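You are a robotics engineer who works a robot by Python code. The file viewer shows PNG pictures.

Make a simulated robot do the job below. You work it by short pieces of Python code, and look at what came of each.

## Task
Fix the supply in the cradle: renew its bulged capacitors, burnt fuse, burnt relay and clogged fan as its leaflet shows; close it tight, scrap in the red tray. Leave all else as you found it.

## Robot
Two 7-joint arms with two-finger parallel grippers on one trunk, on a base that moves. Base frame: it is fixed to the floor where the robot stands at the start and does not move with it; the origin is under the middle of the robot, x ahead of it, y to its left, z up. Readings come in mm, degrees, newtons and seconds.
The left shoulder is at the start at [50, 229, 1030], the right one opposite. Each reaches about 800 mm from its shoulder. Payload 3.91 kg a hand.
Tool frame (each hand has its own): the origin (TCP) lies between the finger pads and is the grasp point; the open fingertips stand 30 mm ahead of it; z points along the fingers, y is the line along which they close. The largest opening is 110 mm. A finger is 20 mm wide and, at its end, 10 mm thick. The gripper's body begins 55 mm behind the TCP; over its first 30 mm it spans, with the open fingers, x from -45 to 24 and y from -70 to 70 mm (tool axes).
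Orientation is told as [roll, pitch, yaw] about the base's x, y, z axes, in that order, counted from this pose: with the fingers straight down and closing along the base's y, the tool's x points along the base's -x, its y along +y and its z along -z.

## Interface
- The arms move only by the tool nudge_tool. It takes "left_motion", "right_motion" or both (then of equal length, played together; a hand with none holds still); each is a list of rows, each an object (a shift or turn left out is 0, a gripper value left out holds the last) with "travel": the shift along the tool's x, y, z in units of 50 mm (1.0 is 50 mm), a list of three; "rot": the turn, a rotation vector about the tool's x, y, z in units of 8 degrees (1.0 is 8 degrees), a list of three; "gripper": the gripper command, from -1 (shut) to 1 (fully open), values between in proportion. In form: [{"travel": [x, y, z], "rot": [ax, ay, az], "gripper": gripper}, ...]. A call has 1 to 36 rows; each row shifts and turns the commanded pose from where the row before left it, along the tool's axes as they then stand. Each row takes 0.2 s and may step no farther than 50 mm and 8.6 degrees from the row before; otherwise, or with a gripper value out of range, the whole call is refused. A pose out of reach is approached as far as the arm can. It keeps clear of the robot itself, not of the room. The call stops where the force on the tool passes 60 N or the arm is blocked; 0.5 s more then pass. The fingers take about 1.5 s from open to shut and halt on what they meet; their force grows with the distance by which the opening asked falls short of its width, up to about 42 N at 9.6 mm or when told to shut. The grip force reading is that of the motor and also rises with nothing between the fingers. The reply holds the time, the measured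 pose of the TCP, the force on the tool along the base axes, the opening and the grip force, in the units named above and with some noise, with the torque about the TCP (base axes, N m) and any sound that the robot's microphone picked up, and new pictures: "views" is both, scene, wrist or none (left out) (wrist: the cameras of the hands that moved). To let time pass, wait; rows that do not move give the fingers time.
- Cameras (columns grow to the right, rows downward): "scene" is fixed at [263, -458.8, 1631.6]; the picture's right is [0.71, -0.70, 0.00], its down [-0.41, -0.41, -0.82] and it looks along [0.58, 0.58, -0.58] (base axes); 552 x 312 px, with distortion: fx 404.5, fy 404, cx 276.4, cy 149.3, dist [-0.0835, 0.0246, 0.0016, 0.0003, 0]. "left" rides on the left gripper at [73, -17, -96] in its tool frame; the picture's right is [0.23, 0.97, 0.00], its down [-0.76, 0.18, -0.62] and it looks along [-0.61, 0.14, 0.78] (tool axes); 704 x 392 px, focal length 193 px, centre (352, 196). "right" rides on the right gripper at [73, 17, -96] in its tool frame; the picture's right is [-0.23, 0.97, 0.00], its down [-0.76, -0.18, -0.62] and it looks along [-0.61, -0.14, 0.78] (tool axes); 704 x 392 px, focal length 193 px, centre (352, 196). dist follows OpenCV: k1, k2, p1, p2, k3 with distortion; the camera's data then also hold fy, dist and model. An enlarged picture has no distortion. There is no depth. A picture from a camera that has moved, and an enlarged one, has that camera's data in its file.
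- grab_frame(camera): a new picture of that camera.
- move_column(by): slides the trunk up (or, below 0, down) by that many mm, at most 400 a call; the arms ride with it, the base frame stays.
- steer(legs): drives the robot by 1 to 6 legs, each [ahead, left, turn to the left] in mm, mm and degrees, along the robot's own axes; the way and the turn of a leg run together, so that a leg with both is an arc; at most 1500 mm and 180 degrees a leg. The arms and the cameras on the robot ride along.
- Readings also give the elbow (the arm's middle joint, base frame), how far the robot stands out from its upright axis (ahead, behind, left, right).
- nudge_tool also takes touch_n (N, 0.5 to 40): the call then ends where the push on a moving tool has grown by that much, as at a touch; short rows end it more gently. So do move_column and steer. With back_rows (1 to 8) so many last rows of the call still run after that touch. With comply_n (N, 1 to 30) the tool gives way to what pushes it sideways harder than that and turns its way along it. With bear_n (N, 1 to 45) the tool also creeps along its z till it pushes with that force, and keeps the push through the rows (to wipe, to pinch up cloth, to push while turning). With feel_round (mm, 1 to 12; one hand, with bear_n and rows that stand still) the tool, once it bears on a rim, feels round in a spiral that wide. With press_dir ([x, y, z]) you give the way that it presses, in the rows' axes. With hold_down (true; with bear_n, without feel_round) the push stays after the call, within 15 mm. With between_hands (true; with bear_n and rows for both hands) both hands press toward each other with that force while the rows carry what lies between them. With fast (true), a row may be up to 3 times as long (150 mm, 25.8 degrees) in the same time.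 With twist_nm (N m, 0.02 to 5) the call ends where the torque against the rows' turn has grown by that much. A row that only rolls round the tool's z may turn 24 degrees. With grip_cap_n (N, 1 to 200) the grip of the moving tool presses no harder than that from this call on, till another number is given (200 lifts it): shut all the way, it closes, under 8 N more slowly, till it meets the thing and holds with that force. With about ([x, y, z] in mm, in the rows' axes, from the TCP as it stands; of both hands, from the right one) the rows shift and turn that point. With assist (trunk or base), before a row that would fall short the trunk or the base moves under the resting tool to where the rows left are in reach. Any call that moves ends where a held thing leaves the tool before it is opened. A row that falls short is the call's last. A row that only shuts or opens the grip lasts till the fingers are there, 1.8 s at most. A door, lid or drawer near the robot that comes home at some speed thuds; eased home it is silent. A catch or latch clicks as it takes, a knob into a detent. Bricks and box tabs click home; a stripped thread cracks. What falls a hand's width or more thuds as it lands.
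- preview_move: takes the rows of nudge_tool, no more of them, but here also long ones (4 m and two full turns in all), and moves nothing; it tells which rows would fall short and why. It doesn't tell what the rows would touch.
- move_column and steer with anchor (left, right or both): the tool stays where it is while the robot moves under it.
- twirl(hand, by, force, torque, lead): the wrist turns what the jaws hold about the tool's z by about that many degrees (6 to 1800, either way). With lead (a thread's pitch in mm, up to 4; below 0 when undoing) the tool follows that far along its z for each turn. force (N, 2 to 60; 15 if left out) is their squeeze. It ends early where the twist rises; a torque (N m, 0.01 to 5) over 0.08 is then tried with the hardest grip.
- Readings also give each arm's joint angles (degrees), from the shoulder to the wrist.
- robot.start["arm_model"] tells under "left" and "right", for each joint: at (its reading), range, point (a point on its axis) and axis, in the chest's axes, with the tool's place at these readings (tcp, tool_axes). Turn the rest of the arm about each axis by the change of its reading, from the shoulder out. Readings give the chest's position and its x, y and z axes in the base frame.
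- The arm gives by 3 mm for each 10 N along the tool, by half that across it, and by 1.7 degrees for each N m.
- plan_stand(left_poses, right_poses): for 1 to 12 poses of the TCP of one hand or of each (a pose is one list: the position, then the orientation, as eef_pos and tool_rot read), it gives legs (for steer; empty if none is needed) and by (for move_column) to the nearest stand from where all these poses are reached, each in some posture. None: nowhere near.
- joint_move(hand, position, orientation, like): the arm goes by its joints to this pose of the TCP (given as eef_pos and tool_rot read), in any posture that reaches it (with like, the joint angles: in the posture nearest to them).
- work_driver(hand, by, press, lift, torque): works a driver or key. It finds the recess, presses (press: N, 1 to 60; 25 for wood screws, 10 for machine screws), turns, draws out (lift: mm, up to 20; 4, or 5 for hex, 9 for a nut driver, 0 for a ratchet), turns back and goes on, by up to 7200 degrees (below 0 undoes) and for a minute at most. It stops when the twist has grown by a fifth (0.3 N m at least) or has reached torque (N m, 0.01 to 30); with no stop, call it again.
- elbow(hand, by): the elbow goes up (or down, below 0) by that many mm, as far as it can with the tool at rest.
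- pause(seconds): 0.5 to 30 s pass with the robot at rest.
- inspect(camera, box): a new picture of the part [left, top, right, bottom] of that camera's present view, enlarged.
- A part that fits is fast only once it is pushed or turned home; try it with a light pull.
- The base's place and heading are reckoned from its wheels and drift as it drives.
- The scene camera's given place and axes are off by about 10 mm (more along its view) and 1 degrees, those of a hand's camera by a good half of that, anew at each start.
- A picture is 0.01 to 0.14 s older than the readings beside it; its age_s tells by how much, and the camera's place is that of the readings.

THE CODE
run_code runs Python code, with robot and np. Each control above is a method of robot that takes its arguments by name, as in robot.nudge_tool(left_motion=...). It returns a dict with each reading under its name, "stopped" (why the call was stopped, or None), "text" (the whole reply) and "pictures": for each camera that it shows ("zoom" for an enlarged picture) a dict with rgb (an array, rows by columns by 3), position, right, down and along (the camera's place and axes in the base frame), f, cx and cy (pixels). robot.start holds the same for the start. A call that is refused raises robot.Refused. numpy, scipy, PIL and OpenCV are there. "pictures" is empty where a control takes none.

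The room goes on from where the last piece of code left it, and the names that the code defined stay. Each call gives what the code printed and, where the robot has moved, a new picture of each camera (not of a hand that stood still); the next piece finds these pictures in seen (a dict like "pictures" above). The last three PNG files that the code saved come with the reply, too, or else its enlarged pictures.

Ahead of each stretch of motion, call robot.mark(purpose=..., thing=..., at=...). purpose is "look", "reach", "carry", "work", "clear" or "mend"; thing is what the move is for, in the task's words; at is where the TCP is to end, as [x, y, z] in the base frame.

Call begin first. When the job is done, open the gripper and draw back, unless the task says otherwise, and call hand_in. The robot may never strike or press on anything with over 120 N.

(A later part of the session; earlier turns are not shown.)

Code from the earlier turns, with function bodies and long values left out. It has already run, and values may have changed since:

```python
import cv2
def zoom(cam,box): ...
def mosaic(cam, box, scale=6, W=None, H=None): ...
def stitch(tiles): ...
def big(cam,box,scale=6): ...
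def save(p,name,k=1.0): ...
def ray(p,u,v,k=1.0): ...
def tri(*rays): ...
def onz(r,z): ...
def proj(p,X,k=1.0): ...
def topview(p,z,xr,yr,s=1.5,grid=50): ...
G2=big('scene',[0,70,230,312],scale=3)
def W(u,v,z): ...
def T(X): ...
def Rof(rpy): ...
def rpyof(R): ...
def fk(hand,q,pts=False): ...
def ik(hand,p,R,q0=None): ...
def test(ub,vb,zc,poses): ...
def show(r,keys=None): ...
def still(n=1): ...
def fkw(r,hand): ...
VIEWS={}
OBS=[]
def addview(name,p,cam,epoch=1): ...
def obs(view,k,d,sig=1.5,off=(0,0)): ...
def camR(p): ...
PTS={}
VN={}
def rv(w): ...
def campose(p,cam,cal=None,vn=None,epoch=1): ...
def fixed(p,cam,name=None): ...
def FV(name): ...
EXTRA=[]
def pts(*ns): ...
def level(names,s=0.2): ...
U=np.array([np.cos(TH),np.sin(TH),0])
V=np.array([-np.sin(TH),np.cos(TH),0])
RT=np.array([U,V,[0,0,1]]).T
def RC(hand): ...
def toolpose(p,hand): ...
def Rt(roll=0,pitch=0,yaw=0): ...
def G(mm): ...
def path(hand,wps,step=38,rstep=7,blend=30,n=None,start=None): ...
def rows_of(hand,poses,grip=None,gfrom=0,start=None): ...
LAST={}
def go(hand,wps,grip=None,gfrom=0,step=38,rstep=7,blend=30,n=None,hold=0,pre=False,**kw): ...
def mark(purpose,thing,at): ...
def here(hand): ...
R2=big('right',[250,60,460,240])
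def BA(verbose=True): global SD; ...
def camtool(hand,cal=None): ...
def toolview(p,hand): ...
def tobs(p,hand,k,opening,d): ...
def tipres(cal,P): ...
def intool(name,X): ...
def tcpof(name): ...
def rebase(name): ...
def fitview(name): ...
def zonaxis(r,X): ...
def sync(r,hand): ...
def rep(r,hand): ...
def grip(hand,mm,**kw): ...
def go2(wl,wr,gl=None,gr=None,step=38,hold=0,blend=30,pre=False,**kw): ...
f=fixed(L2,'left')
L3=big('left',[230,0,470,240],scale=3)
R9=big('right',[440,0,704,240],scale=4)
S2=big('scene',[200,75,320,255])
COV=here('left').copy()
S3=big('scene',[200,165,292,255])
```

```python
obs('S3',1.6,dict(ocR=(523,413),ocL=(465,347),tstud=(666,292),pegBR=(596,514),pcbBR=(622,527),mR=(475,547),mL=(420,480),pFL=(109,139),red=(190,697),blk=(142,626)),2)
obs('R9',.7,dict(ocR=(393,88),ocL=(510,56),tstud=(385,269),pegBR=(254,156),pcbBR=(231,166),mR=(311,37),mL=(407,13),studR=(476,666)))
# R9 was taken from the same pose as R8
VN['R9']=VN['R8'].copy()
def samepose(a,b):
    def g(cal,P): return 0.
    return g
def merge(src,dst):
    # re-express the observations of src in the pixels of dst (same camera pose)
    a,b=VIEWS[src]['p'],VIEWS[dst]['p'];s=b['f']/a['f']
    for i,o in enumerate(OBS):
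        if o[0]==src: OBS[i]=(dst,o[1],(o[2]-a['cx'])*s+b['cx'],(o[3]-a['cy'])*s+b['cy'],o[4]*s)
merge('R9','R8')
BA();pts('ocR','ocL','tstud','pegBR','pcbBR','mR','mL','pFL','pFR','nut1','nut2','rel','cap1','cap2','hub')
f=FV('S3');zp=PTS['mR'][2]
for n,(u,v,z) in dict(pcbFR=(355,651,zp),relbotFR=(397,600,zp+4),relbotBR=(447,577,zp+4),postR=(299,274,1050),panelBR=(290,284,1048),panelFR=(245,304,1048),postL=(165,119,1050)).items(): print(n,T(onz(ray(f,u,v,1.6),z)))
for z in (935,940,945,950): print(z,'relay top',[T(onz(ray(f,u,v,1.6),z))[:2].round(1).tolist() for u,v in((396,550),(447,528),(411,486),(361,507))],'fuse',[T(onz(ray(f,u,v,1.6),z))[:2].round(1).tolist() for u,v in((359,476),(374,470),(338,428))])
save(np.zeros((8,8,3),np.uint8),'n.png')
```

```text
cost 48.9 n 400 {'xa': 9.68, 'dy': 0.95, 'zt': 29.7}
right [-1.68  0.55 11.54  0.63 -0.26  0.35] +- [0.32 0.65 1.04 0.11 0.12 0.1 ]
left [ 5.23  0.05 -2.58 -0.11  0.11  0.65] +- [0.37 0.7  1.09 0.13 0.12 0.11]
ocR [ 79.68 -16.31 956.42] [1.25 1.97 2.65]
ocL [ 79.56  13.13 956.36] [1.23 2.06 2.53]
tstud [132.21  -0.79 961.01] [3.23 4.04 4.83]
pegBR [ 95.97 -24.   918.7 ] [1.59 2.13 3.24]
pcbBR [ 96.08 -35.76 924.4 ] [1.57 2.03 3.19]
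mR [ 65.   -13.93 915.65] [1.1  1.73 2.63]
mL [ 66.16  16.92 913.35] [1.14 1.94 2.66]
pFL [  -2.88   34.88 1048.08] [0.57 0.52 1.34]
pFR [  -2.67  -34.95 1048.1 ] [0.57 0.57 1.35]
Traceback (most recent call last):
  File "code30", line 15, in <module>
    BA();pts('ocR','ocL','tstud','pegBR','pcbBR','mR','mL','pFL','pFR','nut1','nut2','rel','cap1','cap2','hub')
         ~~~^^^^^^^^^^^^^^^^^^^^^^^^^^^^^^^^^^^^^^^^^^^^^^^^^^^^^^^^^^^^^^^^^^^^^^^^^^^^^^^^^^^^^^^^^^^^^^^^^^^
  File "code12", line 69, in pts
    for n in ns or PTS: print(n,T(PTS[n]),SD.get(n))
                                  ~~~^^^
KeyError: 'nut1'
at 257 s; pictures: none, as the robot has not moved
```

```python
L4=big('left',[0,0,230,250],scale=4); addview('L4',L4,'left')
mark("clear","the cover",(85,180,1015))
grip('left',36)
h=here('left')
wp=[((h[0],h[1],1100),None),((90,190,1100),Rt(yaw=-25)),((85,178,1015),Rt(yaw=-30))]
r=go('left',wp,blend=15,step=32,hold=1)
L5=big('left',[0,60,300,300]); addview('L5',L5,'left'); save(L5,'a.png',.7)
```

```text
left t 258.1 pos [ 107.8  275.9 1056.3] rpy [-0.2 -0.3 -0.2] err [-0.9  0.5 -0.2] F [ 0.1  0.  -0.2] M [-0.02  0.01  0.03] open 35.7 ff 0.0 q [124, 62, -112, 123, -73, 89, -122]  
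left t 260.3 pos [  84.2  177.7 1014.3] rpy [  0.2   0.1 -29.7] err [-0.8 -0.3 -0.7] F [0.4 0.1 0.3] M [ 0.03 -0.01  0.01] open 35.7 ff 0.1 q [116, 46, -109, 127, -76, 80, -132]
at 260 s; pictures: scene, left, a.png
```

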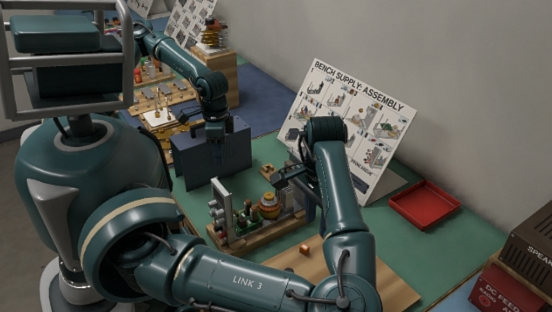

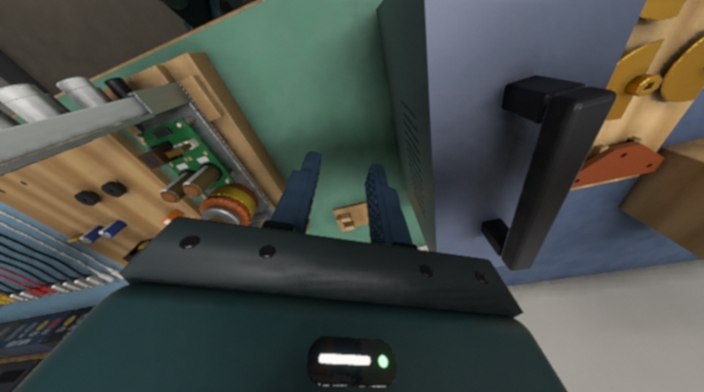

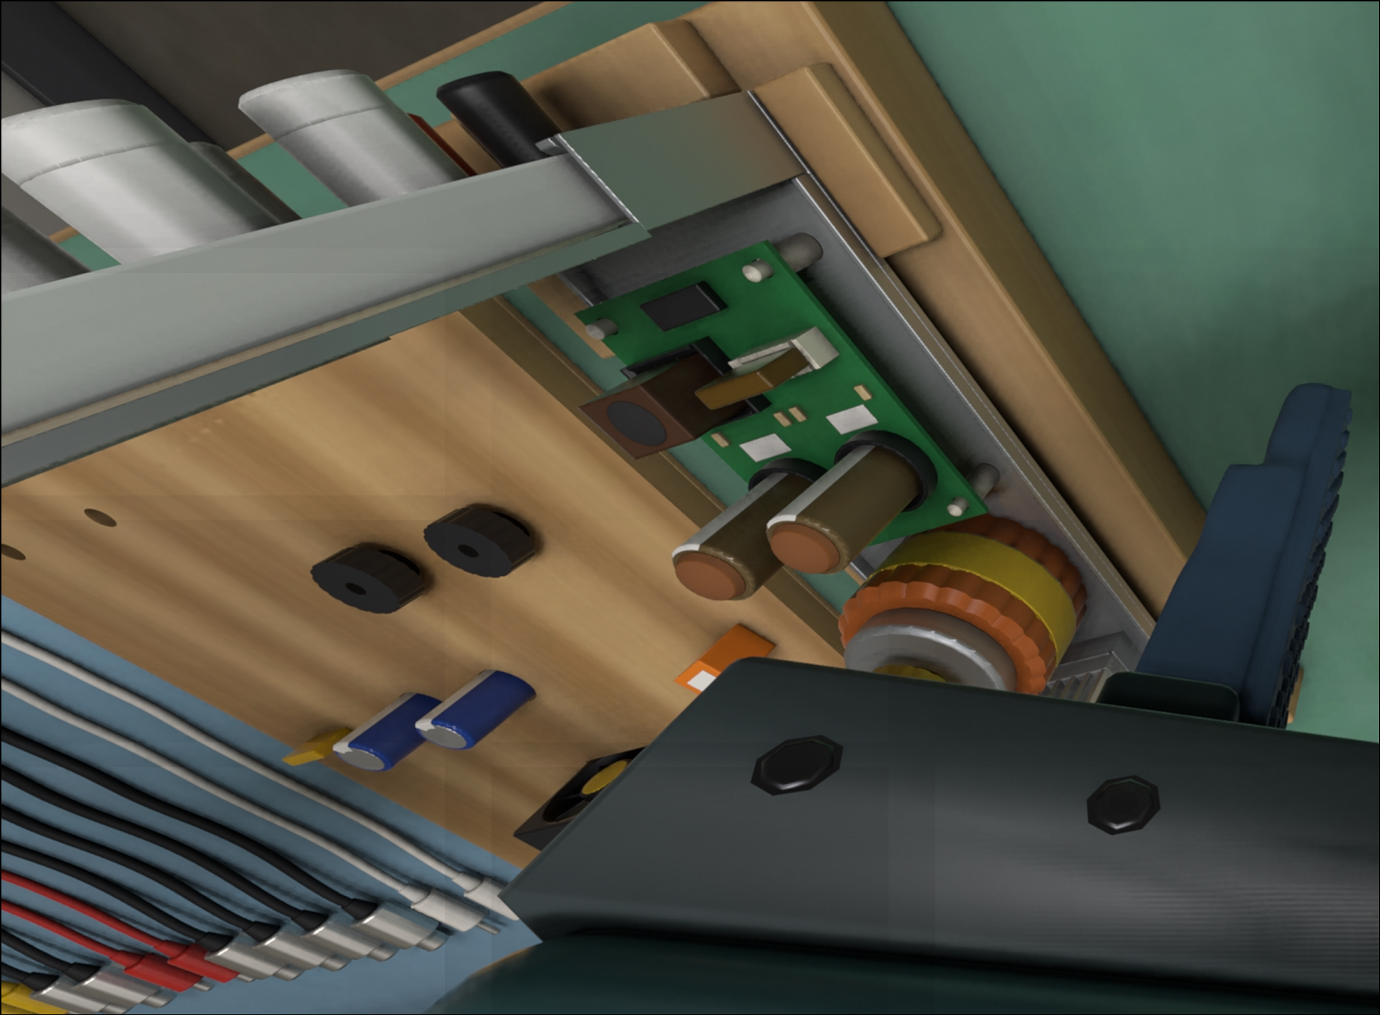

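```python
def bright(a,g=0.7): return (255*(a/255.)**g).astype(np.uint8)
def virt(name,tgt,span,size=(900,700),up=(0,0,1),g=0.75):
    p=FV(name);X=W(*tgt);al=X-p['position'];d=np.linalg.norm(al);al/=d
    upw=RT@np.array(up,float);ri=np.cross(al,upw);ri/=np.linalg.norm(ri);dn=np.cross(al,ri)
    f=size[0]*d/span;Kv=np.array([[f,0,size[0]/2],[0,f,size[1]/2],[0,0,1]]);Ks=np.array([[p['f'],0,p['cx']],[0,p['f'],p['cy']],[0,0,1]])
    H=Ks@np.array([p['right'],p['down'],p['along']])@np.array([ri,dn,al]).T@np.linalg.inv(Kv)
    im=cv2.warpPerspective(p['rgb'],H,size,flags=cv2.INTER_CUBIC|cv2.WARP_INVERSE_MAP)
    return dict(rgb=bright(im,g),H=H,src=name,f=f,cx=size[0]/2,cy=size[1]/2,position=p['position'],right=ri,down=dn,along=al)
def vsrc(v,u,w): q=v['H']@[u,w,1];return q[0]/q[2],q[1]/q[2]
def vobs(v,d,sig=1.2): obs(v['src'],1,{n:vsrc(v,*uv) for n,uv in d.items()},sig)
def vray(v,u,w): return ray(FV(v['src']),*vsrc(v,u,w))
def vproj(v,Xt):
    q=np.linalg.inv(v['H'])@np.r_[proj(FV(v['src']),W(*Xt)),1];return q[:2]/q[2]
obs('L5',.7,dict(h2=(101,517),nut1=(468,550),nut2=(356,589),cap1=(447,738),cap2=(363,759),hub=(605,777),mR=(765,448),mL=(852,420)))
fitview('L5')
va=virt('L5',(58,0,930),125,(1100,900));save(va,'a.png')
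vb=virt('S3',(58,0,930),125,(1000,800));save(vb,'b.png')
```

```text
L5 shift [ 0.69  0.5   0.04 -0.04 -0.03  0.01] res {'h2': 1.2, 'cap1': 1.6, 'cap2': 0.3, 'hub': 0.3, 'mR': 1.7, 'mL': 7.9} tcp [  85.59  177.78 1013.42]
at 260 s; pictures: a.png, b.png
```

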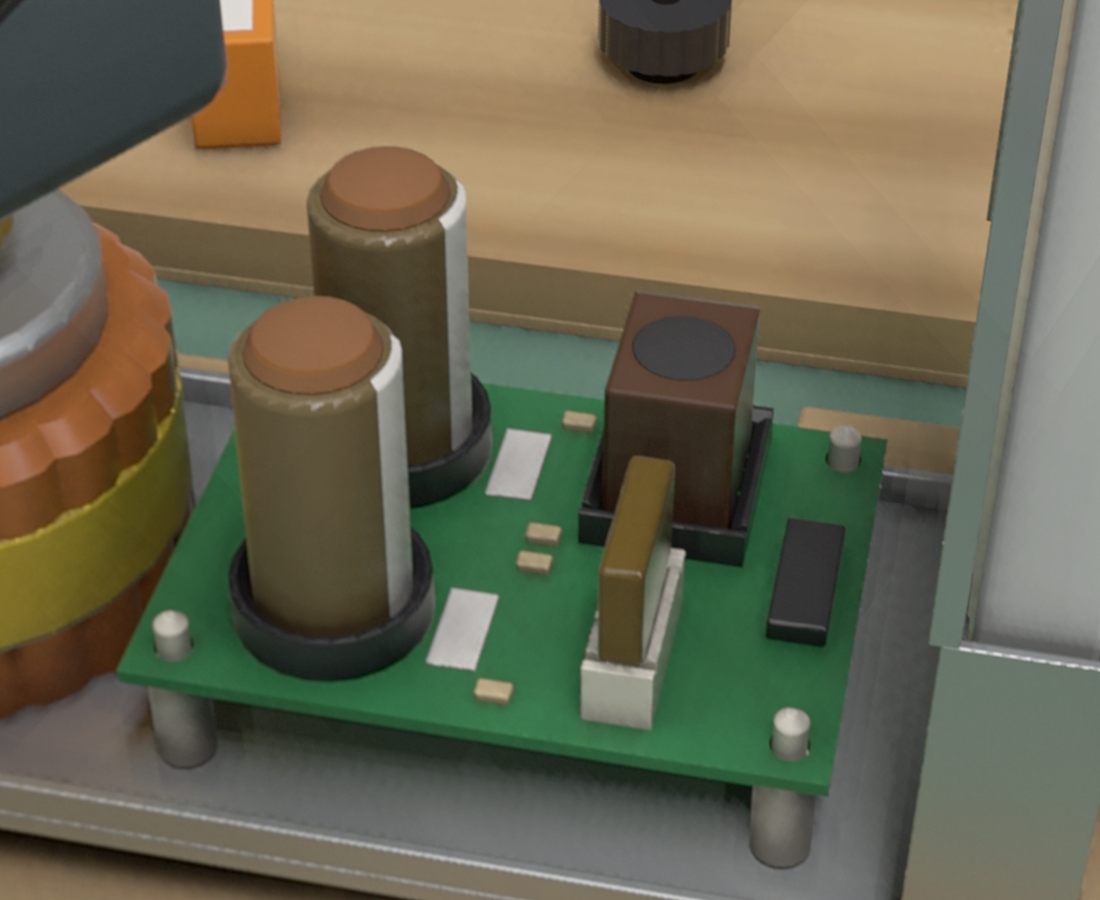

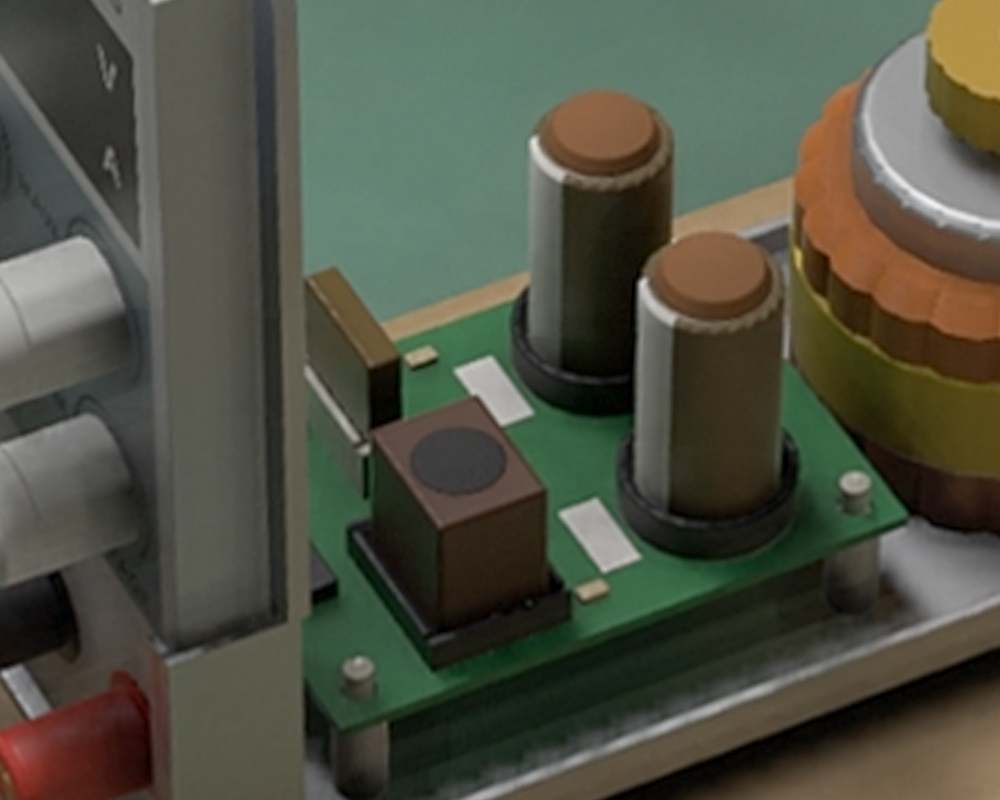

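```python
vobs(va,dict(ocR=(386,182),ocL=(315,338),mR=(519,464),mL=(463,629),pegFR=(845,435),pegFL=(792,718),pegBL=(171,620),pcbFR=(886,440),pcbFL=(829,789),pcbBL=(119,672),
 orel=(683,348),orBR=(636,294),orFR=(759,309),orFL=(738,405),orBL=(606,390),ofBR=(632,457),ofFR=(674,461),ofBL=(602,570),ofFL=(644,575),smR=(579,418),smL=(494,688),
 rsFR=(772,409),rsFL=(745,532),rsBL=(582,511),fsBL=(584,660),fsFL=(655,668),fsFR=(684,550)))
vobs(vb,dict(ocR=(714,268),ocL=(602,126),mR=(600,535),mL=(494,391),pegFR=(358,667),pegBR=(854,482),pcbFR=(344,729),pcbBR=(906,518),orel=(458,460),orBR=(546,489),orFR=(442,529),orFL=(371,432),orBL=(475,397),
 ofBR=(400,359),ofFR=(372,369),ofBL=(332,268),smR=(592,587),smL=(421,353),rsFR=(430,640),rsFL=(349,529),rsBR=(569,587),fsFR=(362,455)),1.5)
vc=virt('R8',(0,0,0),100) if False else None
EXTRA.append(level(['mR','mL','pcbFR','pcbBR'],.3));EXTRA.append(level(['orBR','orFR','orFL','orBL','orel'],.2))
BA();pts('ocR','ocL','mR','mL','pegFR','pegBR','pcbFR','pcbBR','orel','orBR','orFR','orFL','orBL','ofBR','ofFR','ofBL','rsFR','rsFL','fsFR','nut1','nut2','rel','cap1','cap2','hub')
va=virt('L5',(58,0,930),125,(1100,900))
VIEWS['R9']['p']=R9;VN['R9']=VN['R8'];addview('L4',L4,'left')
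vd=virt('R9',(195,0,1000),190,(800,800));save(vd,'a.png')
ve=virt('L4',(185,0,1000),190,(800,800));save(ve,'b.png')
```

```text
cost 58.8 n 499 {'xa': 9.67, 'dy': 0.95, 'zt': 29.71}
right [-1.72  0.6  11.57  0.66 -0.24  0.33] +- [0.31 0.65 1.03 0.11 0.12 0.1 ]
left [ 5.19  0.12 -2.53 -0.09  0.13  0.63] +- [0.35 0.68 1.08 0.11 0.11 0.1 ]
  S3 [('pcbBR', [-3.8, 2.0])]
ocR [ 79.94 -14.38 954.18] [0.56 0.57 1.31]
ocL [ 79.62  14.88 954.48] [0.56 0.57 1.31]
mR [ 64.73 -13.77 915.13] [0.58 0.59 1.35]
mL [ 64.88  14.88 914.97] [0.58 0.59 1.36]
pegFR [ 26.3  -23.67 918.57] [0.59 0.73 1.39]
pegBR [ 95.53 -24.64 919.54] [1.55 2.21 3.27]
pcbFR [ 21.52 -28.36 914.79] [0.6  0.7  1.37]
pcbBR [ 98.56 -28.91 915.04] [0.82 0.74 1.39]
orel [ 45.2  -13.59 936.75] [0.57 0.65 1.33]
orBR [ 52.42 -22.6  936.7 ] [0.57 0.66 1.33]
orFR [ 37.81 -22.86 936.69] [0.57 0.67 1.33]
orFL [ 37.45  -4.79 936.8 ] [0.57 0.65 1.33]
orBL [ 52.37  -4.34 936.72] [0.57 0.64 1.33]
ofBR [ 47.39   6.07 936.51] [0.57 0.72 1.38]
ofFR [ 42.82   5.85 936.64] [0.57 0.72 1.38]
ofBL [ 47.04  24.47 936.77] [0.57 0.71 1.39]
rsFR [ 35.53 -24.88 920.06] [0.58 0.73 1.39]
rsFL [ 35.41  -2.76 919.69] [0.58 0.72 1.4 ]
fsFR [ 41.29   5.24 923.02] [0.58 0.71 1.4 ]
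nut1 [  74.69 -174.44  886.48] [0.7  0.75 1.49]
nut2 [  75.62 -229.25  886.61] [0.74 0.86 1.53]
rel [ 144.44 -139.43  895.44] [0.69 0.64 1.47]
cap1 [ 135.48 -254.23  899.52] [0.75 0.83 1.47]
cap2 [ 135.41 -299.1   899.54] [0.8  0.93 1.47]
hub [ 182.88 -244.18  886.91] [0.8  0.86 1.5 ]
at 260 s; pictures: a.png, b.png
```

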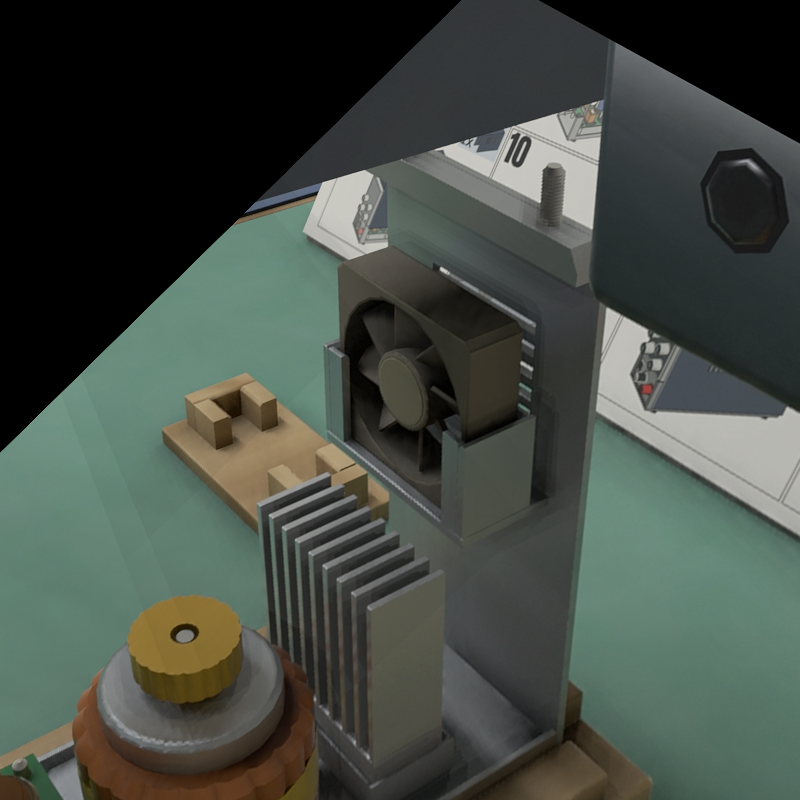

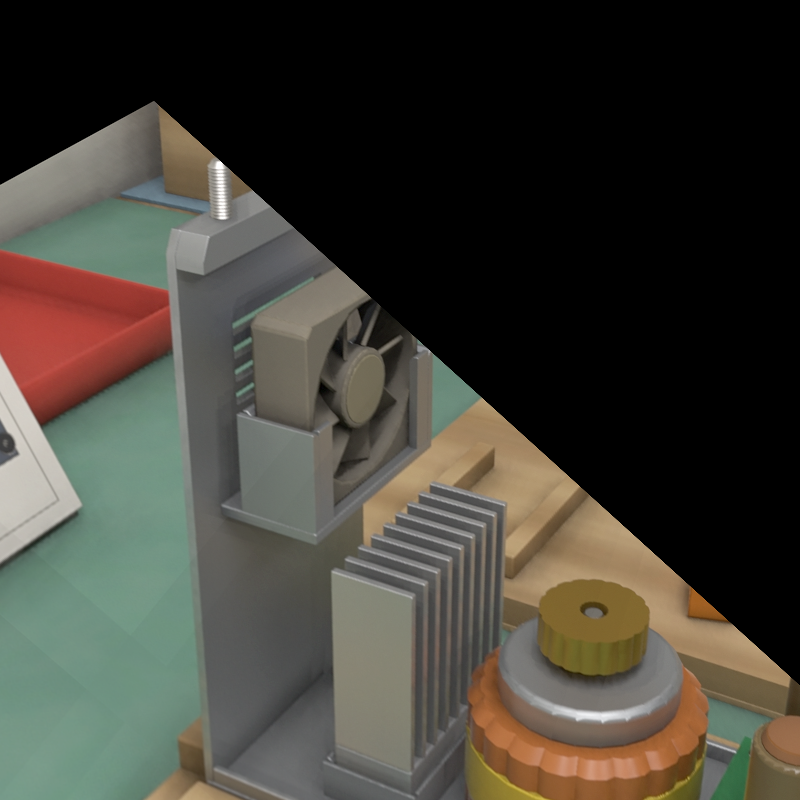

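```python
vobs(vd,dict(hsBR=(443,571),hsFR=(368,609),hsFL=(259,503),hsBL=(330,474),tstud=(184,635),studR=(554,166),fFL=(343,264),fBL=(395,247),ohub=(400,388),pkFL=(326,346),pkbFR=(459,543)),2);merge('R9','R8')
vobs(ve,dict(hsBL=(332,571),hsFL=(413,596),hsFR=(506,503),hsBR=(433,484),tstud=(594,613),fBL=(253,321),fFL=(306,335),ohub=(363,386),pkFL=(316,433),pkbFR=(431,448)),2)
obs('L4',1,{})
BA();pts('hsBR','hsFR','hsFL','hsBL','tstud','fFL','fBL','ohub','pkFL','pkbFR','studR','studL')
vd=virt('R9',(195,0,1000),190,(800,800));ve=virt('L4',(185,0,1000),190,(800,800))
def onpl(r,ax,val):
    o,d=r;o=T(o);d=RT.T@d;return (o+d*(val-o[ax])/d[ax]).round(1)
zf=PTS['fFL'][2]
print('fan top',[onpl(vray(vd,*q),2,zf) for q in((519,322),(468,339))])
print('ledge',[onpl(vray(vd,*q),2,1049) for q in((574,252),(402,156),(553,222))],onpl(vray(ve,208,237),2,1049),onpl(vray(ve,172,231),2,1049),onpl(vray(ve,221,216),2,1049))
print('pocket top',[onpl(vray(vd,*q),2,PTS['pkFL'][2]) for q in((461,446),(534,421),(443,433),(343,356))],onpl(vray(ve,239,411),2,PTS['pkFL'][2]))
f=FV('S3')
for n,(u,v,z) in dict(postR=(299,274,1049),panelBR=(290,284,1048),panelFR=(245,304,1048),postL=(165,119,1049),panelBL=(154,122,1048)).items(): print(n,T(onz(ray(f,u,v,1.6),z)))
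f=FV('L5');print('post left edge',onpl(ray(f,0,487,.7),1,37),onpl(ray(f,650,237,.7),1,37),onpl(ray(f,0,443,.7),1,35),onpl(ray(f,0,300,.7),1,35))
GS=big('scene',[255,105,370,250]);save(GS,'a.png',1.0)
```

```text
cost 62.9 n 547 {'xa': 9.66, 'dy': 0.95, 'zt': 29.72}
right [-1.61  0.58 11.65  0.66 -0.28  0.28] +- [0.31 0.65 1.03 0.11 0.11 0.09]
left [ 5.27  0.21 -2.58 -0.06  0.11  0.57] +- [0.35 0.68 1.08 0.11 0.11 0.09]
  S3 [('pcbBR', [-3.7, 2.1])]
hsBR [189.63 -23.88 965.56] [0.86 0.76 1.42]
hsFR [168.02 -23.95 965.88] [0.82 0.75 1.41]
hsFL [168.14  24.26 966.  ] [0.79 0.77 1.39]
hsBL [190.07  24.35 965.49] [0.83 0.77 1.4 ]
tstud [132.81   0.36 959.06] [0.71 0.73 1.38]
fFL [ 195.68   24.18 1025.51] [0.8  0.78 1.32]
fBL [ 210.55   23.61 1025.6 ] [0.83 0.78 1.32]
ohub [ 195.43    0.59 1002.84] [0.82 0.76 1.35]
pkFL [ 191.86   26.7  1003.05] [0.8  0.77 1.34]
pkbFR [191.93 -26.51 974.59] [0.86 0.75 1.41]
studR [ 216.84  -23.59 1061.47] [0.61 0.41 1.27]
studL [ 216.53   24.18 1061.94] [0.76 0.39 1.48]
fan top [array([ 211.8,  -21.6, 1025.5]), array([ 198. ,  -20.6, 1025.5])]
ledge [array([ 211.6,  -36.9, 1049. ]), array([ 213.6,   24.1, 1049. ]), array([ 217.8,  -23.9, 1049. ])] [ 209.    38.6 1049. ] [ 217.7   39.5 1049. ] [ 214.4   26.7 1049. ]
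pocket top [array([ 192. ,  -26.6, 1003. ]), array([ 211.5,  -28.9, 1003. ]), array([ 191.9,  -20.3, 1003. ]), array([ 192.8,   20.5, 1003. ])] [ 211.2   28.5 1003. ]
postR [  11.93  -34.59 1049.  ]
panelBR [   9.04  -35.45 1048.  ]
panelFR [  -2.78  -35.98 1048.  ]
postL [  11.08   32.65 1049.  ]
panelBL [   8.84   34.26 1048.  ]
post left edge [  13.2   37.  1035.6] [ 13.   37.  946.1] [   9.6   35.  1031.1] [  -2.6   35.  1019.3]
at 260 s; pictures: a.png
```

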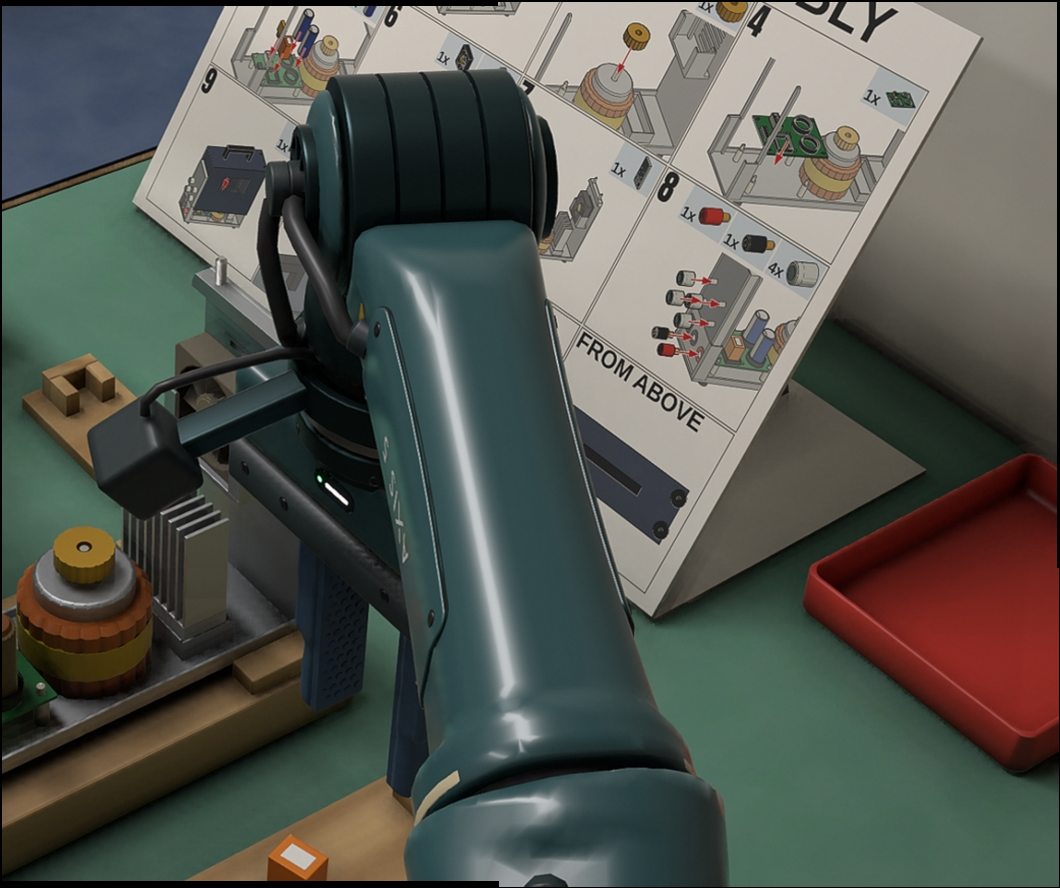

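```python
S4=big('scene',[165,50,255,175]); addview('S4',S4,'scene',0)
def boxpts(lo,hi): return np.array([[x,y,z] for x in(lo[0],hi[0]) for y in(lo[1],hi[1]) for z in(lo[2],hi[2])],float)
def drawbox(im,pf,P,col):
    q=[pf(p) for p in P]
    for i in range(8):
        for b in(1,2,4):
            if not i&b: cv2.line(im,tuple(np.round(q[i]).astype(int)),tuple(np.round(q[i|b]).astype(int)),col,1,cv2.LINE_AA)
t,R=tcpof('L5');k=1.3
im=bright(cv2.resize(S4['rgb'],None,fx=k,fy=k,interpolation=cv2.INTER_CUBIC),.55).copy();f=FV('S4')
pf=lambda p:proj(f,t+R@p,k)
drawbox(im,pf,boxpts((-45,-70,-85),(24,70,-55)),(255,255,0))
drawbox(im,pf,boxpts((-10,-28,-55),(10,-18,30)),(255,0,0))
cv2.circle(im,tuple(pf(camtool('left')[0]).round().astype(int)),4,(255,0,0),1)
save(im,'a.png')
save(bright(G2['rgb'][230:740,0:480],.55),'b.png',1.3)
```

```text
at 260 s; pictures: a.png, b.png
```

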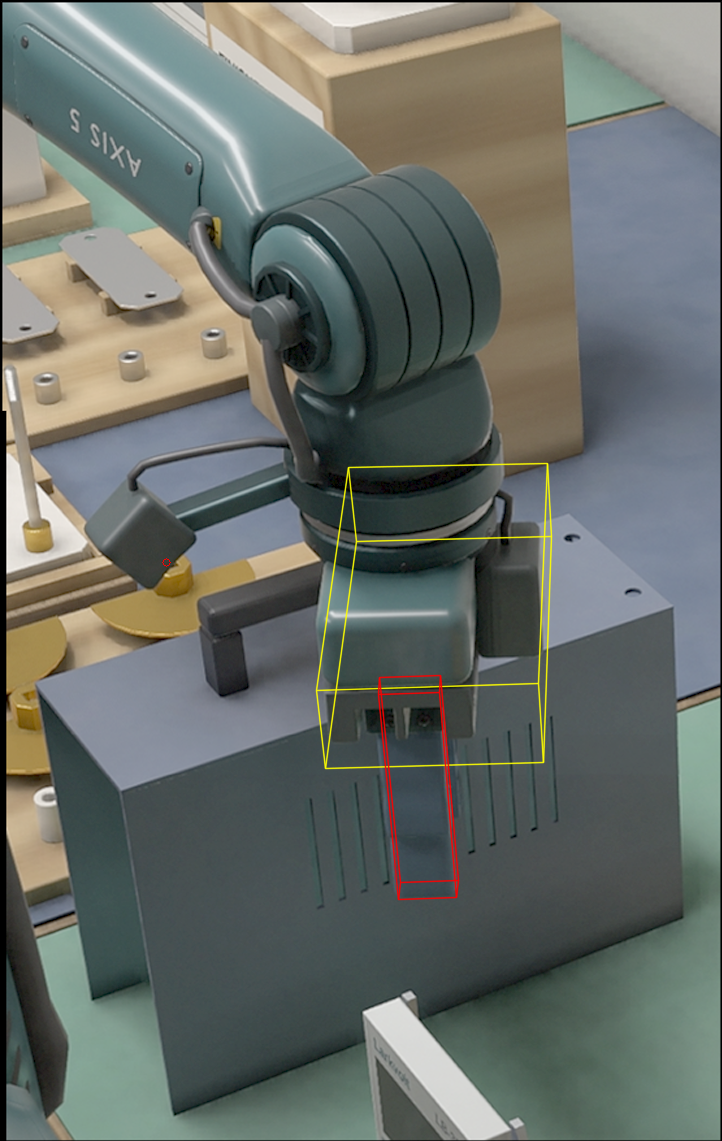

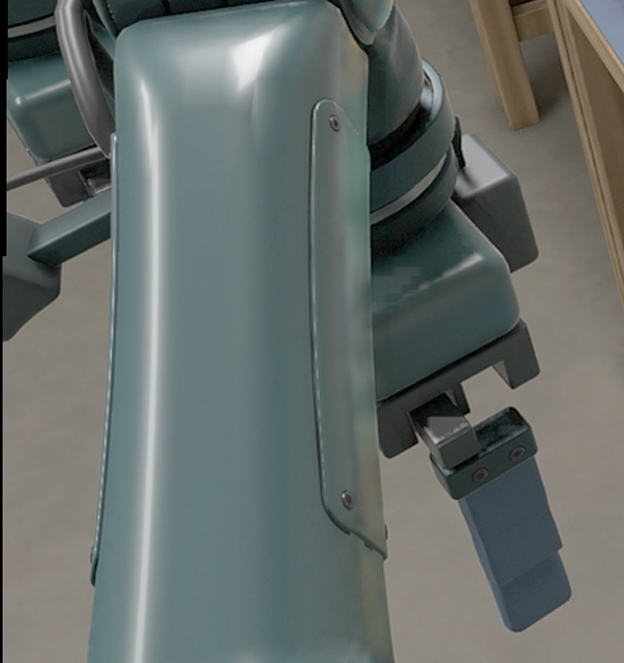

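```python
def tpl(p,hand,u,v,k,ax,val):
    o,d=ray(toolview(p,hand),u,v,k);return (o+d*(val-o[ax])/d[ax]).round(1)
print('body',tpl(L5,'left',741,659,.7,0,24),tpl(L5,'left',498,896,.7,0,24))
print('finger',[tpl(R2,'right',*q,.8,0,10).tolist() for q in((712,424),(748,512),(797,516),(850,600),(955,808),(995,840))])
f=FV('L')
for z in(888,893): print([T(onz(ray(f,*q,1.3),z)).round(0).tolist() for q in((932,1135),(1210,1352),(1222,988))],T(onz(ray(f,1205,1400,1.3),862)),T(onz(ray(f,733,1200,1.3),862)))
f=FV('R1');print([T(onz(ray(f,*q,.8),890)).round(0).tolist() for q in((748,1092),(925,1060))])
f=FV('L');o,d=ray(f,1160,447,1.3);print('leaflet top',onpl((o,d),1,-93))
def Rs(theta,yaw=-90,fwd=0):
    # fingers close along the chassis; the hand leans out to the right by theta, and reaches forward by fwd
    return RT@rv([0,-np.radians(fwd),0])@rv([np.radians(theta),0,0])@Rof([0,0,yaw])
print((RT.T@Rs(50)).round(2),(RT.T@Rs(0,-90,35)).round(2))
ch=T(LAST['r']['chest position']);print(ch)
q=LAST['r']['right_joint angles']
for n,p,R in [('cap',(80,14,970),Rs(0)),('newcap',(135,-299,915),Rs(0)),('tray',(480,-205,925),Rs(0,-90,35)),('tray2',(480,-205,925),Rs(0,-50,35)),('relay',(45,-33,947),Rs(50)),('newrel',(144,-160,905),Rs(50,-80)),('fuse',(45,-7,946),Rs(63)),('newfuse',(135,-378,897),Rs(63)),('fan',(196,0,1040),Rt())]:
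    qq,e=ik('right',np.array(p)-ch,RT.T@R,q);print(n,round(e,1),qq.round(0),(fk('right',qq,True)[2][3]+ch).round(0))
save(np.zeros((8,8,3),np.uint8),'n.png')
```

```text
body [ 24.  -54.2 -56.4] [ 24.  -54.6 -74.5]
finger [[10.0, 29.9, 25.9], [10.0, 29.5, 3.0], [10.0, 34.1, 0.2], [10.0, 34.9, -15.9], [10.0, 34.4, -41.8], [10.0, 35.8, -45.1]]
[[447.0, -125.0, 888.0], [446.0, -249.0, 888.0], [599.0, -126.0, 888.0]] [ 452.09 -248.72  862.  ] [386.76 -92.41 862.  ]
[[442.0, -128.0, 893.0], [441.0, -251.0, 893.0], [594.0, -129.0, 893.0]] [ 452.09 -248.72  862.  ] [386.76 -92.41 862.  ]
[[445.0, -245.0, 890.0], [445.0, -121.0, 890.0]]
leaflet top [ 529.4  -93.  1126.7]
[[-0.    1.    0.  ]
 [ 0.64  0.    0.77]
 [ 0.77  0.   -0.64]] [[-0.    0.82  0.57]
 [ 1.    0.    0.  ]
 [-0.    0.57 -0.82]]
[-263.39   28.82 1161.5 ]
cap 0.0 [ 102.   19. -102.  115.  -83.   78.    4.] [  81. -280. 1221.]
newcap 0.0 [ 85.  71. -94. 114. -96.  82. -47.] [ -95. -487. 1149.]
tray 0.0 [  83.   19.  -91.   38. -105.   49.  -65.] [  84. -283. 1122.]
tray2 0.0 [  83.   19.  -92.   38. -105.   49. -105.] [  84. -283. 1123.]
relay 0.0 [ 56.  60. -74. 134. -92.  45. -26.] [ -67. -458. 1068.]
newrel 0.0 [ 49.  66. -64. 107. -63.  56. -79.] [-100. -475. 1073.]
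fuse 0.0 [ 49.  58. -74. 131. -84.  32. -39.] [ -73. -452. 1046.]
newfuse 0.0 [  54.   76.  -78.   70.  -27.   85. -115.] [-133. -496. 1108.]
fan 0.0 [ 110.   17. -104.   90.  -71.   83. -111.] [  72. -272. 1260.]
at 260 s; pictures: n.png
```

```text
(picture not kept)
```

```python
rebase('L5');rebase('R8')
mark("reach","right bulged capacitor",(79.8,-14.4,1000))
r=go2([((85,200,1030),Rt(yaw=-30))],[((85,-60,1075),Rs(0)),((79.8,-14.4,1040),None),((79.8,-14.4,1002),None)],gl=12,gr=24,blend=20,hold=1)
R10=big('right',[240,60,450,215]); addview('R10',R10,'right'); save(bright(R10['rgb'],.75),'a.png',.8)
L6=big('left',[0,60,230,290]); addview('L6',L6,'left'); save(bright(L6['rgb'],.75),'b.png',.7)
```

```text
left t 264.1 pos [  84.1  200.2 1031.7] rpy [  0.2   0.1 -30.1] err [-0.9  0.2  1.7] F [0.1 0.3 0.1] M [ 0.01 -0.01 -0.02] open 11.6 ff 0.1 q [119, 50, -109, 128, -74, 82, -136]  
right t 264.1 pos [  78.   -13.9 1001.8] rpy [  0.1   0.2 -90.2] err [-1.8  0.5 -0.2] F [ 0.6  0.6 -1. ] M [-0.    0.01  0.02] open 23.8 ff 0.1 q [101, 24, -95, 118, -82, 85, 2]
at 264 s; pictures: scene, right, left, a.png, b.png
```

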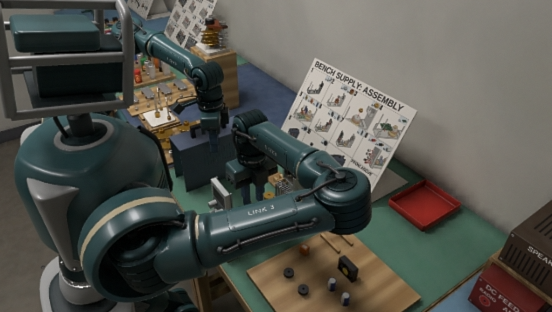

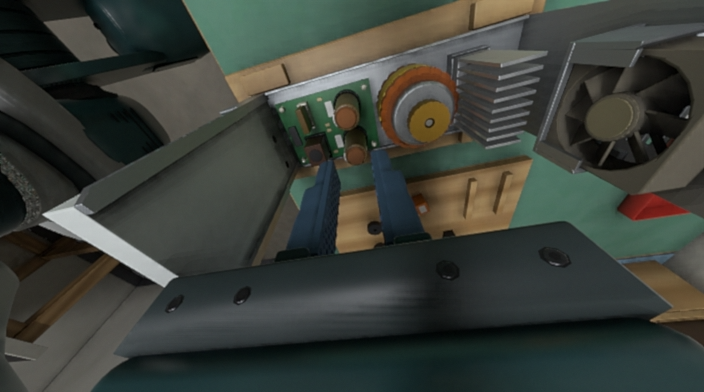

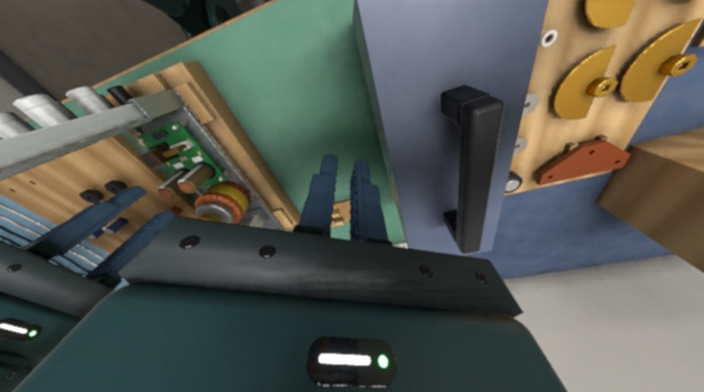

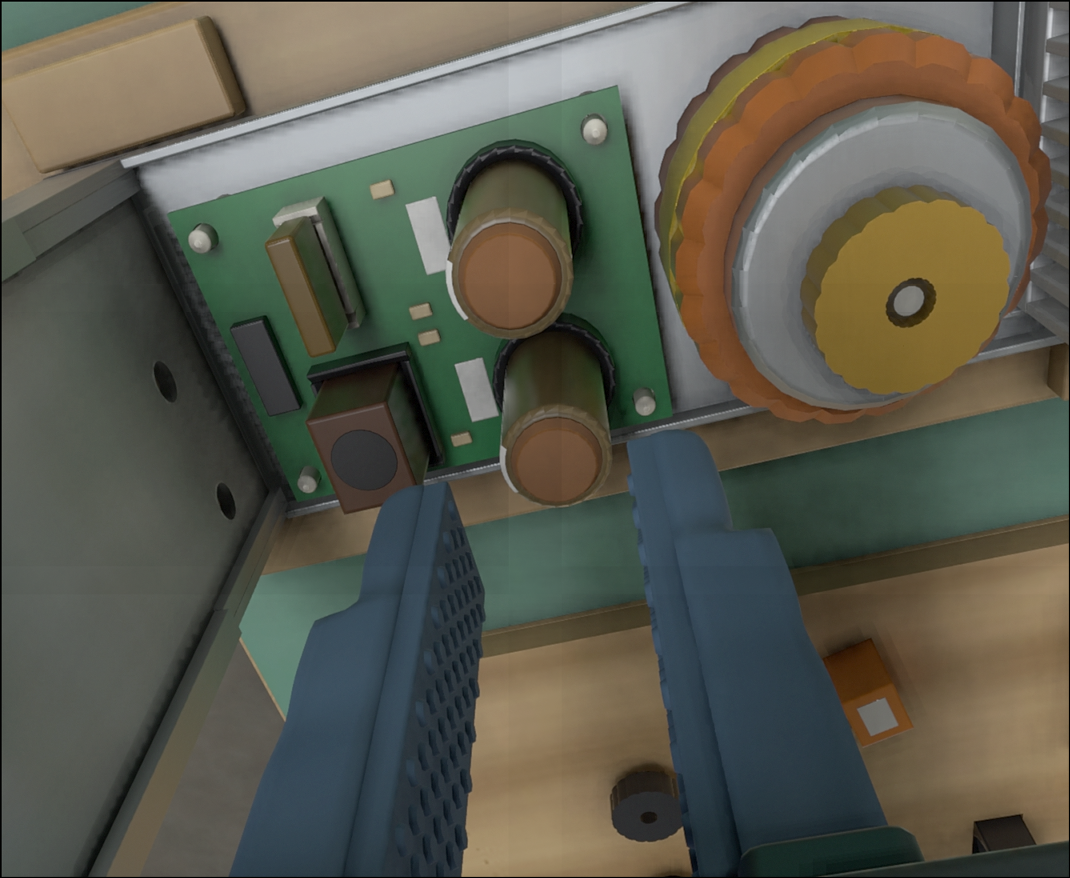

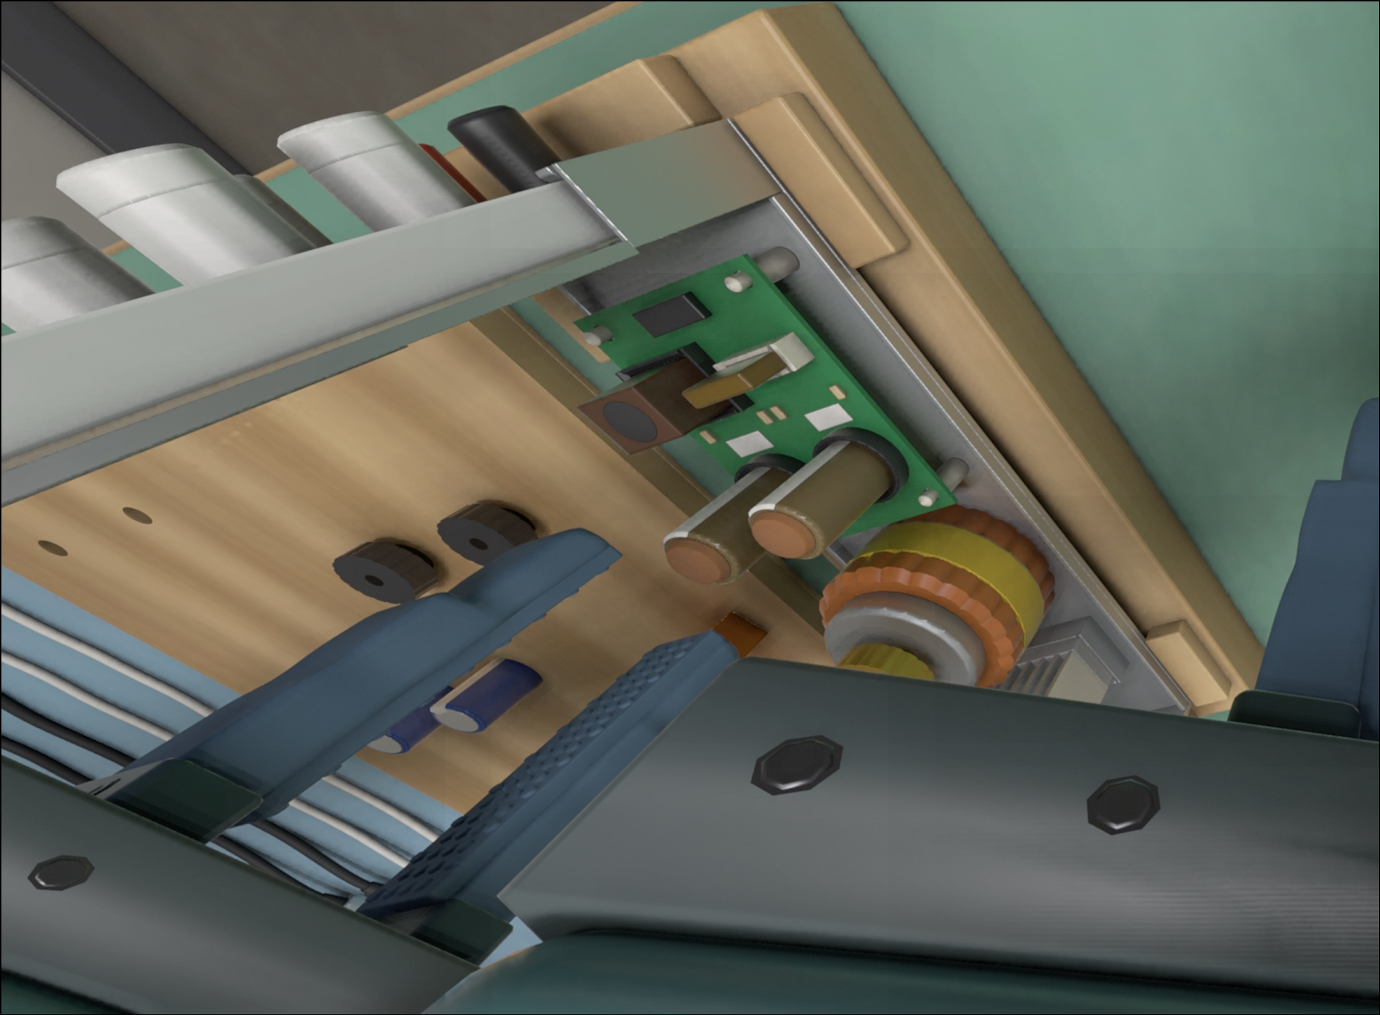

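```python
obs('R10',.8,dict(ocR=(556,461),ocL=(508,279),mR=(477,390),mL=(430,235),pegFR=(307,485),pegFL=(201,240),pegBL=(596,131),pegBR=(646,405),pcbFL=(167,213),pcbBL=(617,86),pcbBR=(672,416),
 orel=(364,460),orBL=(386,402),orFL=(306,421),orFR=(345,513),ofBL=(291,237),ofFL=(266,244),ofFR=(311,356),ofBR=(335,351),smR=(461,439),smL=(382,189),sm1=(420,311),sm2=(429,337),tstud=(909,301),nut1=(649,817),rel=(879,717),rsFL=(307,371),rsBL=(408,344),fsBL=(325,199),fsFL=(276,211)),1.2)
obs('L6',.7,dict(h1=(53,548),h2=(137,515),nut1=(478,544),nut2=(374,580),mR=(750,443),mL=(829,417),pegFL=(734,285),pegBL=(926,499),pegFR=(591,340),orel=(630,422),pcbFR=(574,320),pcbBL=(955,503),cap1=(460,720),smL=(838,392),smR=(709,437),sm1=(779,413),sm2=(765,417),orFR=(579,408),orBR=(631,454)),1.3)
vobs(va,dict(sm1=(535,559),sm2=(543,531)))
tobs(R10,'right',.8,23.8,{(1,1):(627,439),(1,-1):(447,483),(-1,-1):(485,592)})
OBS[:]=[o for o in OBS if not(o[0]=='S3' and o[1]=='pcbBR')]
EXTRA.append(level(['mR','mL','pcbFL','pcbBL'],.3))
BA();pts('ocR','ocL','mR','mL','pcbFL','pcbBL','pcbFR','pcbBR','orBR','orFR','orFL','orBL','ofBR','ofFR','ofBL','ofFL','rsFL','rsBL','fsBL','fsFL','fsFR','tstud')
print(T(tcpof('R10')[0]),intool('R10',PTS['ocR']),intool('R10',PTS['ocL']),'transformer front',onpl(ray(FV('R10'),682,305,.8),2,938))
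SRC={}
def patch(p,X,half,s):
    g=np.arange(-half,half+1e-6,1/s);A,Bq=np.meshgrid(g,g)
    P=X+A[...,None]*U+Bq[...,None]*V-np.array(p['position']);a=P@p['along']
    u=(P@p['right']/a*p['f']+p['cx']).astype(np.float32);v=(P@p['down']/a*p['f']+p['cy']).astype(np.float32)
    h,w=p['rgb'].shape[:2];c=len(g)//2
    if a.min()<20 or not(8<u[c,c]<w-8 and 8<v[c,c]<h-8): return None
    return cv2.remap(p['rgb'],u,v,cv2.INTER_LINEAR).astype(np.float32)
STATIC=dict(mR=6.5,mL=6.5,smR=3,smL=3,sm1=4,pegFL=3,pegBL=3,pegBR=3,pegFR=3,pcbFL=3,pcbBL=3,pcbBR=3,pcbFR=3,tstud=5,nut1=5,nut2=5,h1=6,h2=6,bFL=6,bFR=6,bBL=6,bBR=6,rel=7,cap1=7,cap2=7,orel=7,hsFL=3,hsFR=3,hsBR=3,hsBL=3,stFR=5,stFL=5,lfR=10)
REFS=['R1','R8','R10','L2','L5','L6','R2','R6','L1']
def autofit(name,search=5,thr=.8,skip=()):
    p=fixed(VIEWS[name]['p'],VIEWS[name]['cam']);s=5;d={}
    for n,half in STATIC.items():
        if n in skip or n not in PTS: continue
        X=PTS[n];cur=patch(p,X,half+search,s)
        if cur is None: continue
        best=None;dv=(p['position']-X)/np.linalg.norm(p['position']-X)
        cand=[]
        for o in OBS:
            if o[1]==n and o[0] in REFS and o[0]!=name:
                f=FV(o[0]);e=f['position']-X;cand.append((-(e@dv)/np.linalg.norm(e),o[0],f,o))
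        for _,rn,f,o in sorted(cand,key=lambda c:c[0])[:2]:
            ref=patch(f,X,half,s)
            if ref is None or ref.std()<3: continue
            m=cv2.matchTemplate(cur,ref,cv2.TM_CCOEFF_NORMED);_,mx,_,(j,i)=cv2.minMaxLoc(m)
            if mx>thr and 0<i<m.shape[0]-1 and 0<j<m.shape[1]-1 and best is None:
                dj=(m[i,j-1]-m[i,j+1])/(2*(m[i,j-1]-2*mx+m[i,j+1]));di=(m[i-1,j]-m[i+1,j])/(2*(m[i-1,j]-2*mx+m[i+1,j]))
                best=X+U*((j+dj)/s-search)+V*((i+di)/s-search)
        if best is not None: d[n]=proj(p,best)
    obs(name,1,d,1.5)
    if len(d)>=2: fitview(name)
    else: print(name,'too few landmarks',list(d))
NV=[20]
def look(hand,box=None,fit=True,**kw):
    NV[0]+=1;name=hand[0].upper()+str(NV[0])
    addview(name,big(hand,box or [240,60,450,215]),hand)
    if fit: autofit(name,**kw)
    return name
addview('Rtest',R10,'right');autofit('Rtest');OBS[:]=[o for o in OBS if o[0]!='Rtest']
save(np.zeros((8,8,3),np.uint8),'n.png')
```

```text
cost 131.5 n 685 {'xa': 9.69, 'dy': 1.0, 'zt': 29.76}
right [-1.5   0.69 11.42  0.69 -0.32  0.26] +- [0.26 0.63 0.94 0.09 0.1  0.08]
left [ 5.37  0.29 -2.79 -0.04  0.08  0.52] +- [0.31 0.66 0.98 0.1  0.09 0.09]
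  R8 [('pcbBR', [-1.1, 17.4]), ('mL', [-0.3, -8.3])]
  R10 [('rsFL', [-0.9, 4.1]), ('rsBL', [-5.2, 5.4]), ('fsBL', [-10.6, 10.6]), ('fsFL', [-8.0, 8.3])]
ocR [ 79.56 -14.54 954.09] [0.42 0.46 1.19]
ocL [ 79.28  14.51 954.35] [0.41 0.43 1.18]
mR [ 64.31 -14.5  914.89] [0.43 0.47 1.21]
mL [ 64.28  14.46 914.82] [0.43 0.45 1.21]
pcbFL [ 20.65  28.84 914.54] [0.46 0.47 1.22]
pcbBL [100.25  28.9  914.67] [0.43 0.44 1.23]
pcbFR [ 20.97 -28.88 914.63] [0.47 0.6  1.23]
pcbBR [100.22 -28.96 914.84] [0.48 0.52 1.24]
orBR [ 52.05 -23.07 936.64] [0.44 0.56 1.2 ]
orFR [ 37.47 -23.49 936.61] [0.44 0.5  1.19]
orFL [ 37.08  -5.1  936.75] [0.44 0.48 1.2 ]
orBL [ 51.99  -4.9  936.63] [0.43 0.47 1.2 ]
ofBR [ 46.88   5.54 936.45] [0.44 0.48 1.22]
ofFR [ 42.41   5.53 936.63] [0.43 0.47 1.21]
ofBL [ 46.63  23.82 936.52] [0.43 0.45 1.21]
ofFL [ 42.33  23.69 936.53] [0.43 0.46 1.22]
rsFL [ 34.92  -2.29 920.22] [0.45 0.52 1.25]
rsBL [ 54.22  -1.95 920.16] [0.46 0.58 1.29]
fsBL [ 48.52  24.73 923.5 ] [0.45 0.55 1.29]
fsFL [ 40.7   25.27 924.56] [0.45 0.52 1.27]
fsFR [ 40.86   4.78 922.93] [0.45 0.64 1.27]
tstud [132.4    0.11 959.37] [0.43 0.43 1.19]
[  78.54  -15.13 1001.46] [ 0.46  0.93 47.37] [29.51  0.58 47.19] transformer front [103.7  -0.3 938. ]
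Rtest shift [ 0.42  0.75 -0.51  0.04 -0.02  0.01] res {'mR': 0.0, 'mL': 0.0, 'smR': 0.0, 'smL': 0.0, 'sm1': 0.0, 'pegFL': 0.0, 'pegBL': 0.0, 'pegBR': 0.0, 'pegFR': 0.1, 'pcbFL': 0.0, 'pcbBL': 0.0, 'pcbBR': 0.1, 'tstud': 0.0, 'nut1': 0.1, 'rel': 0.1, 'orel': 0.0} tcp [  78.53  -15.11 1001.47]
at 264 s; pictures: n.png
```

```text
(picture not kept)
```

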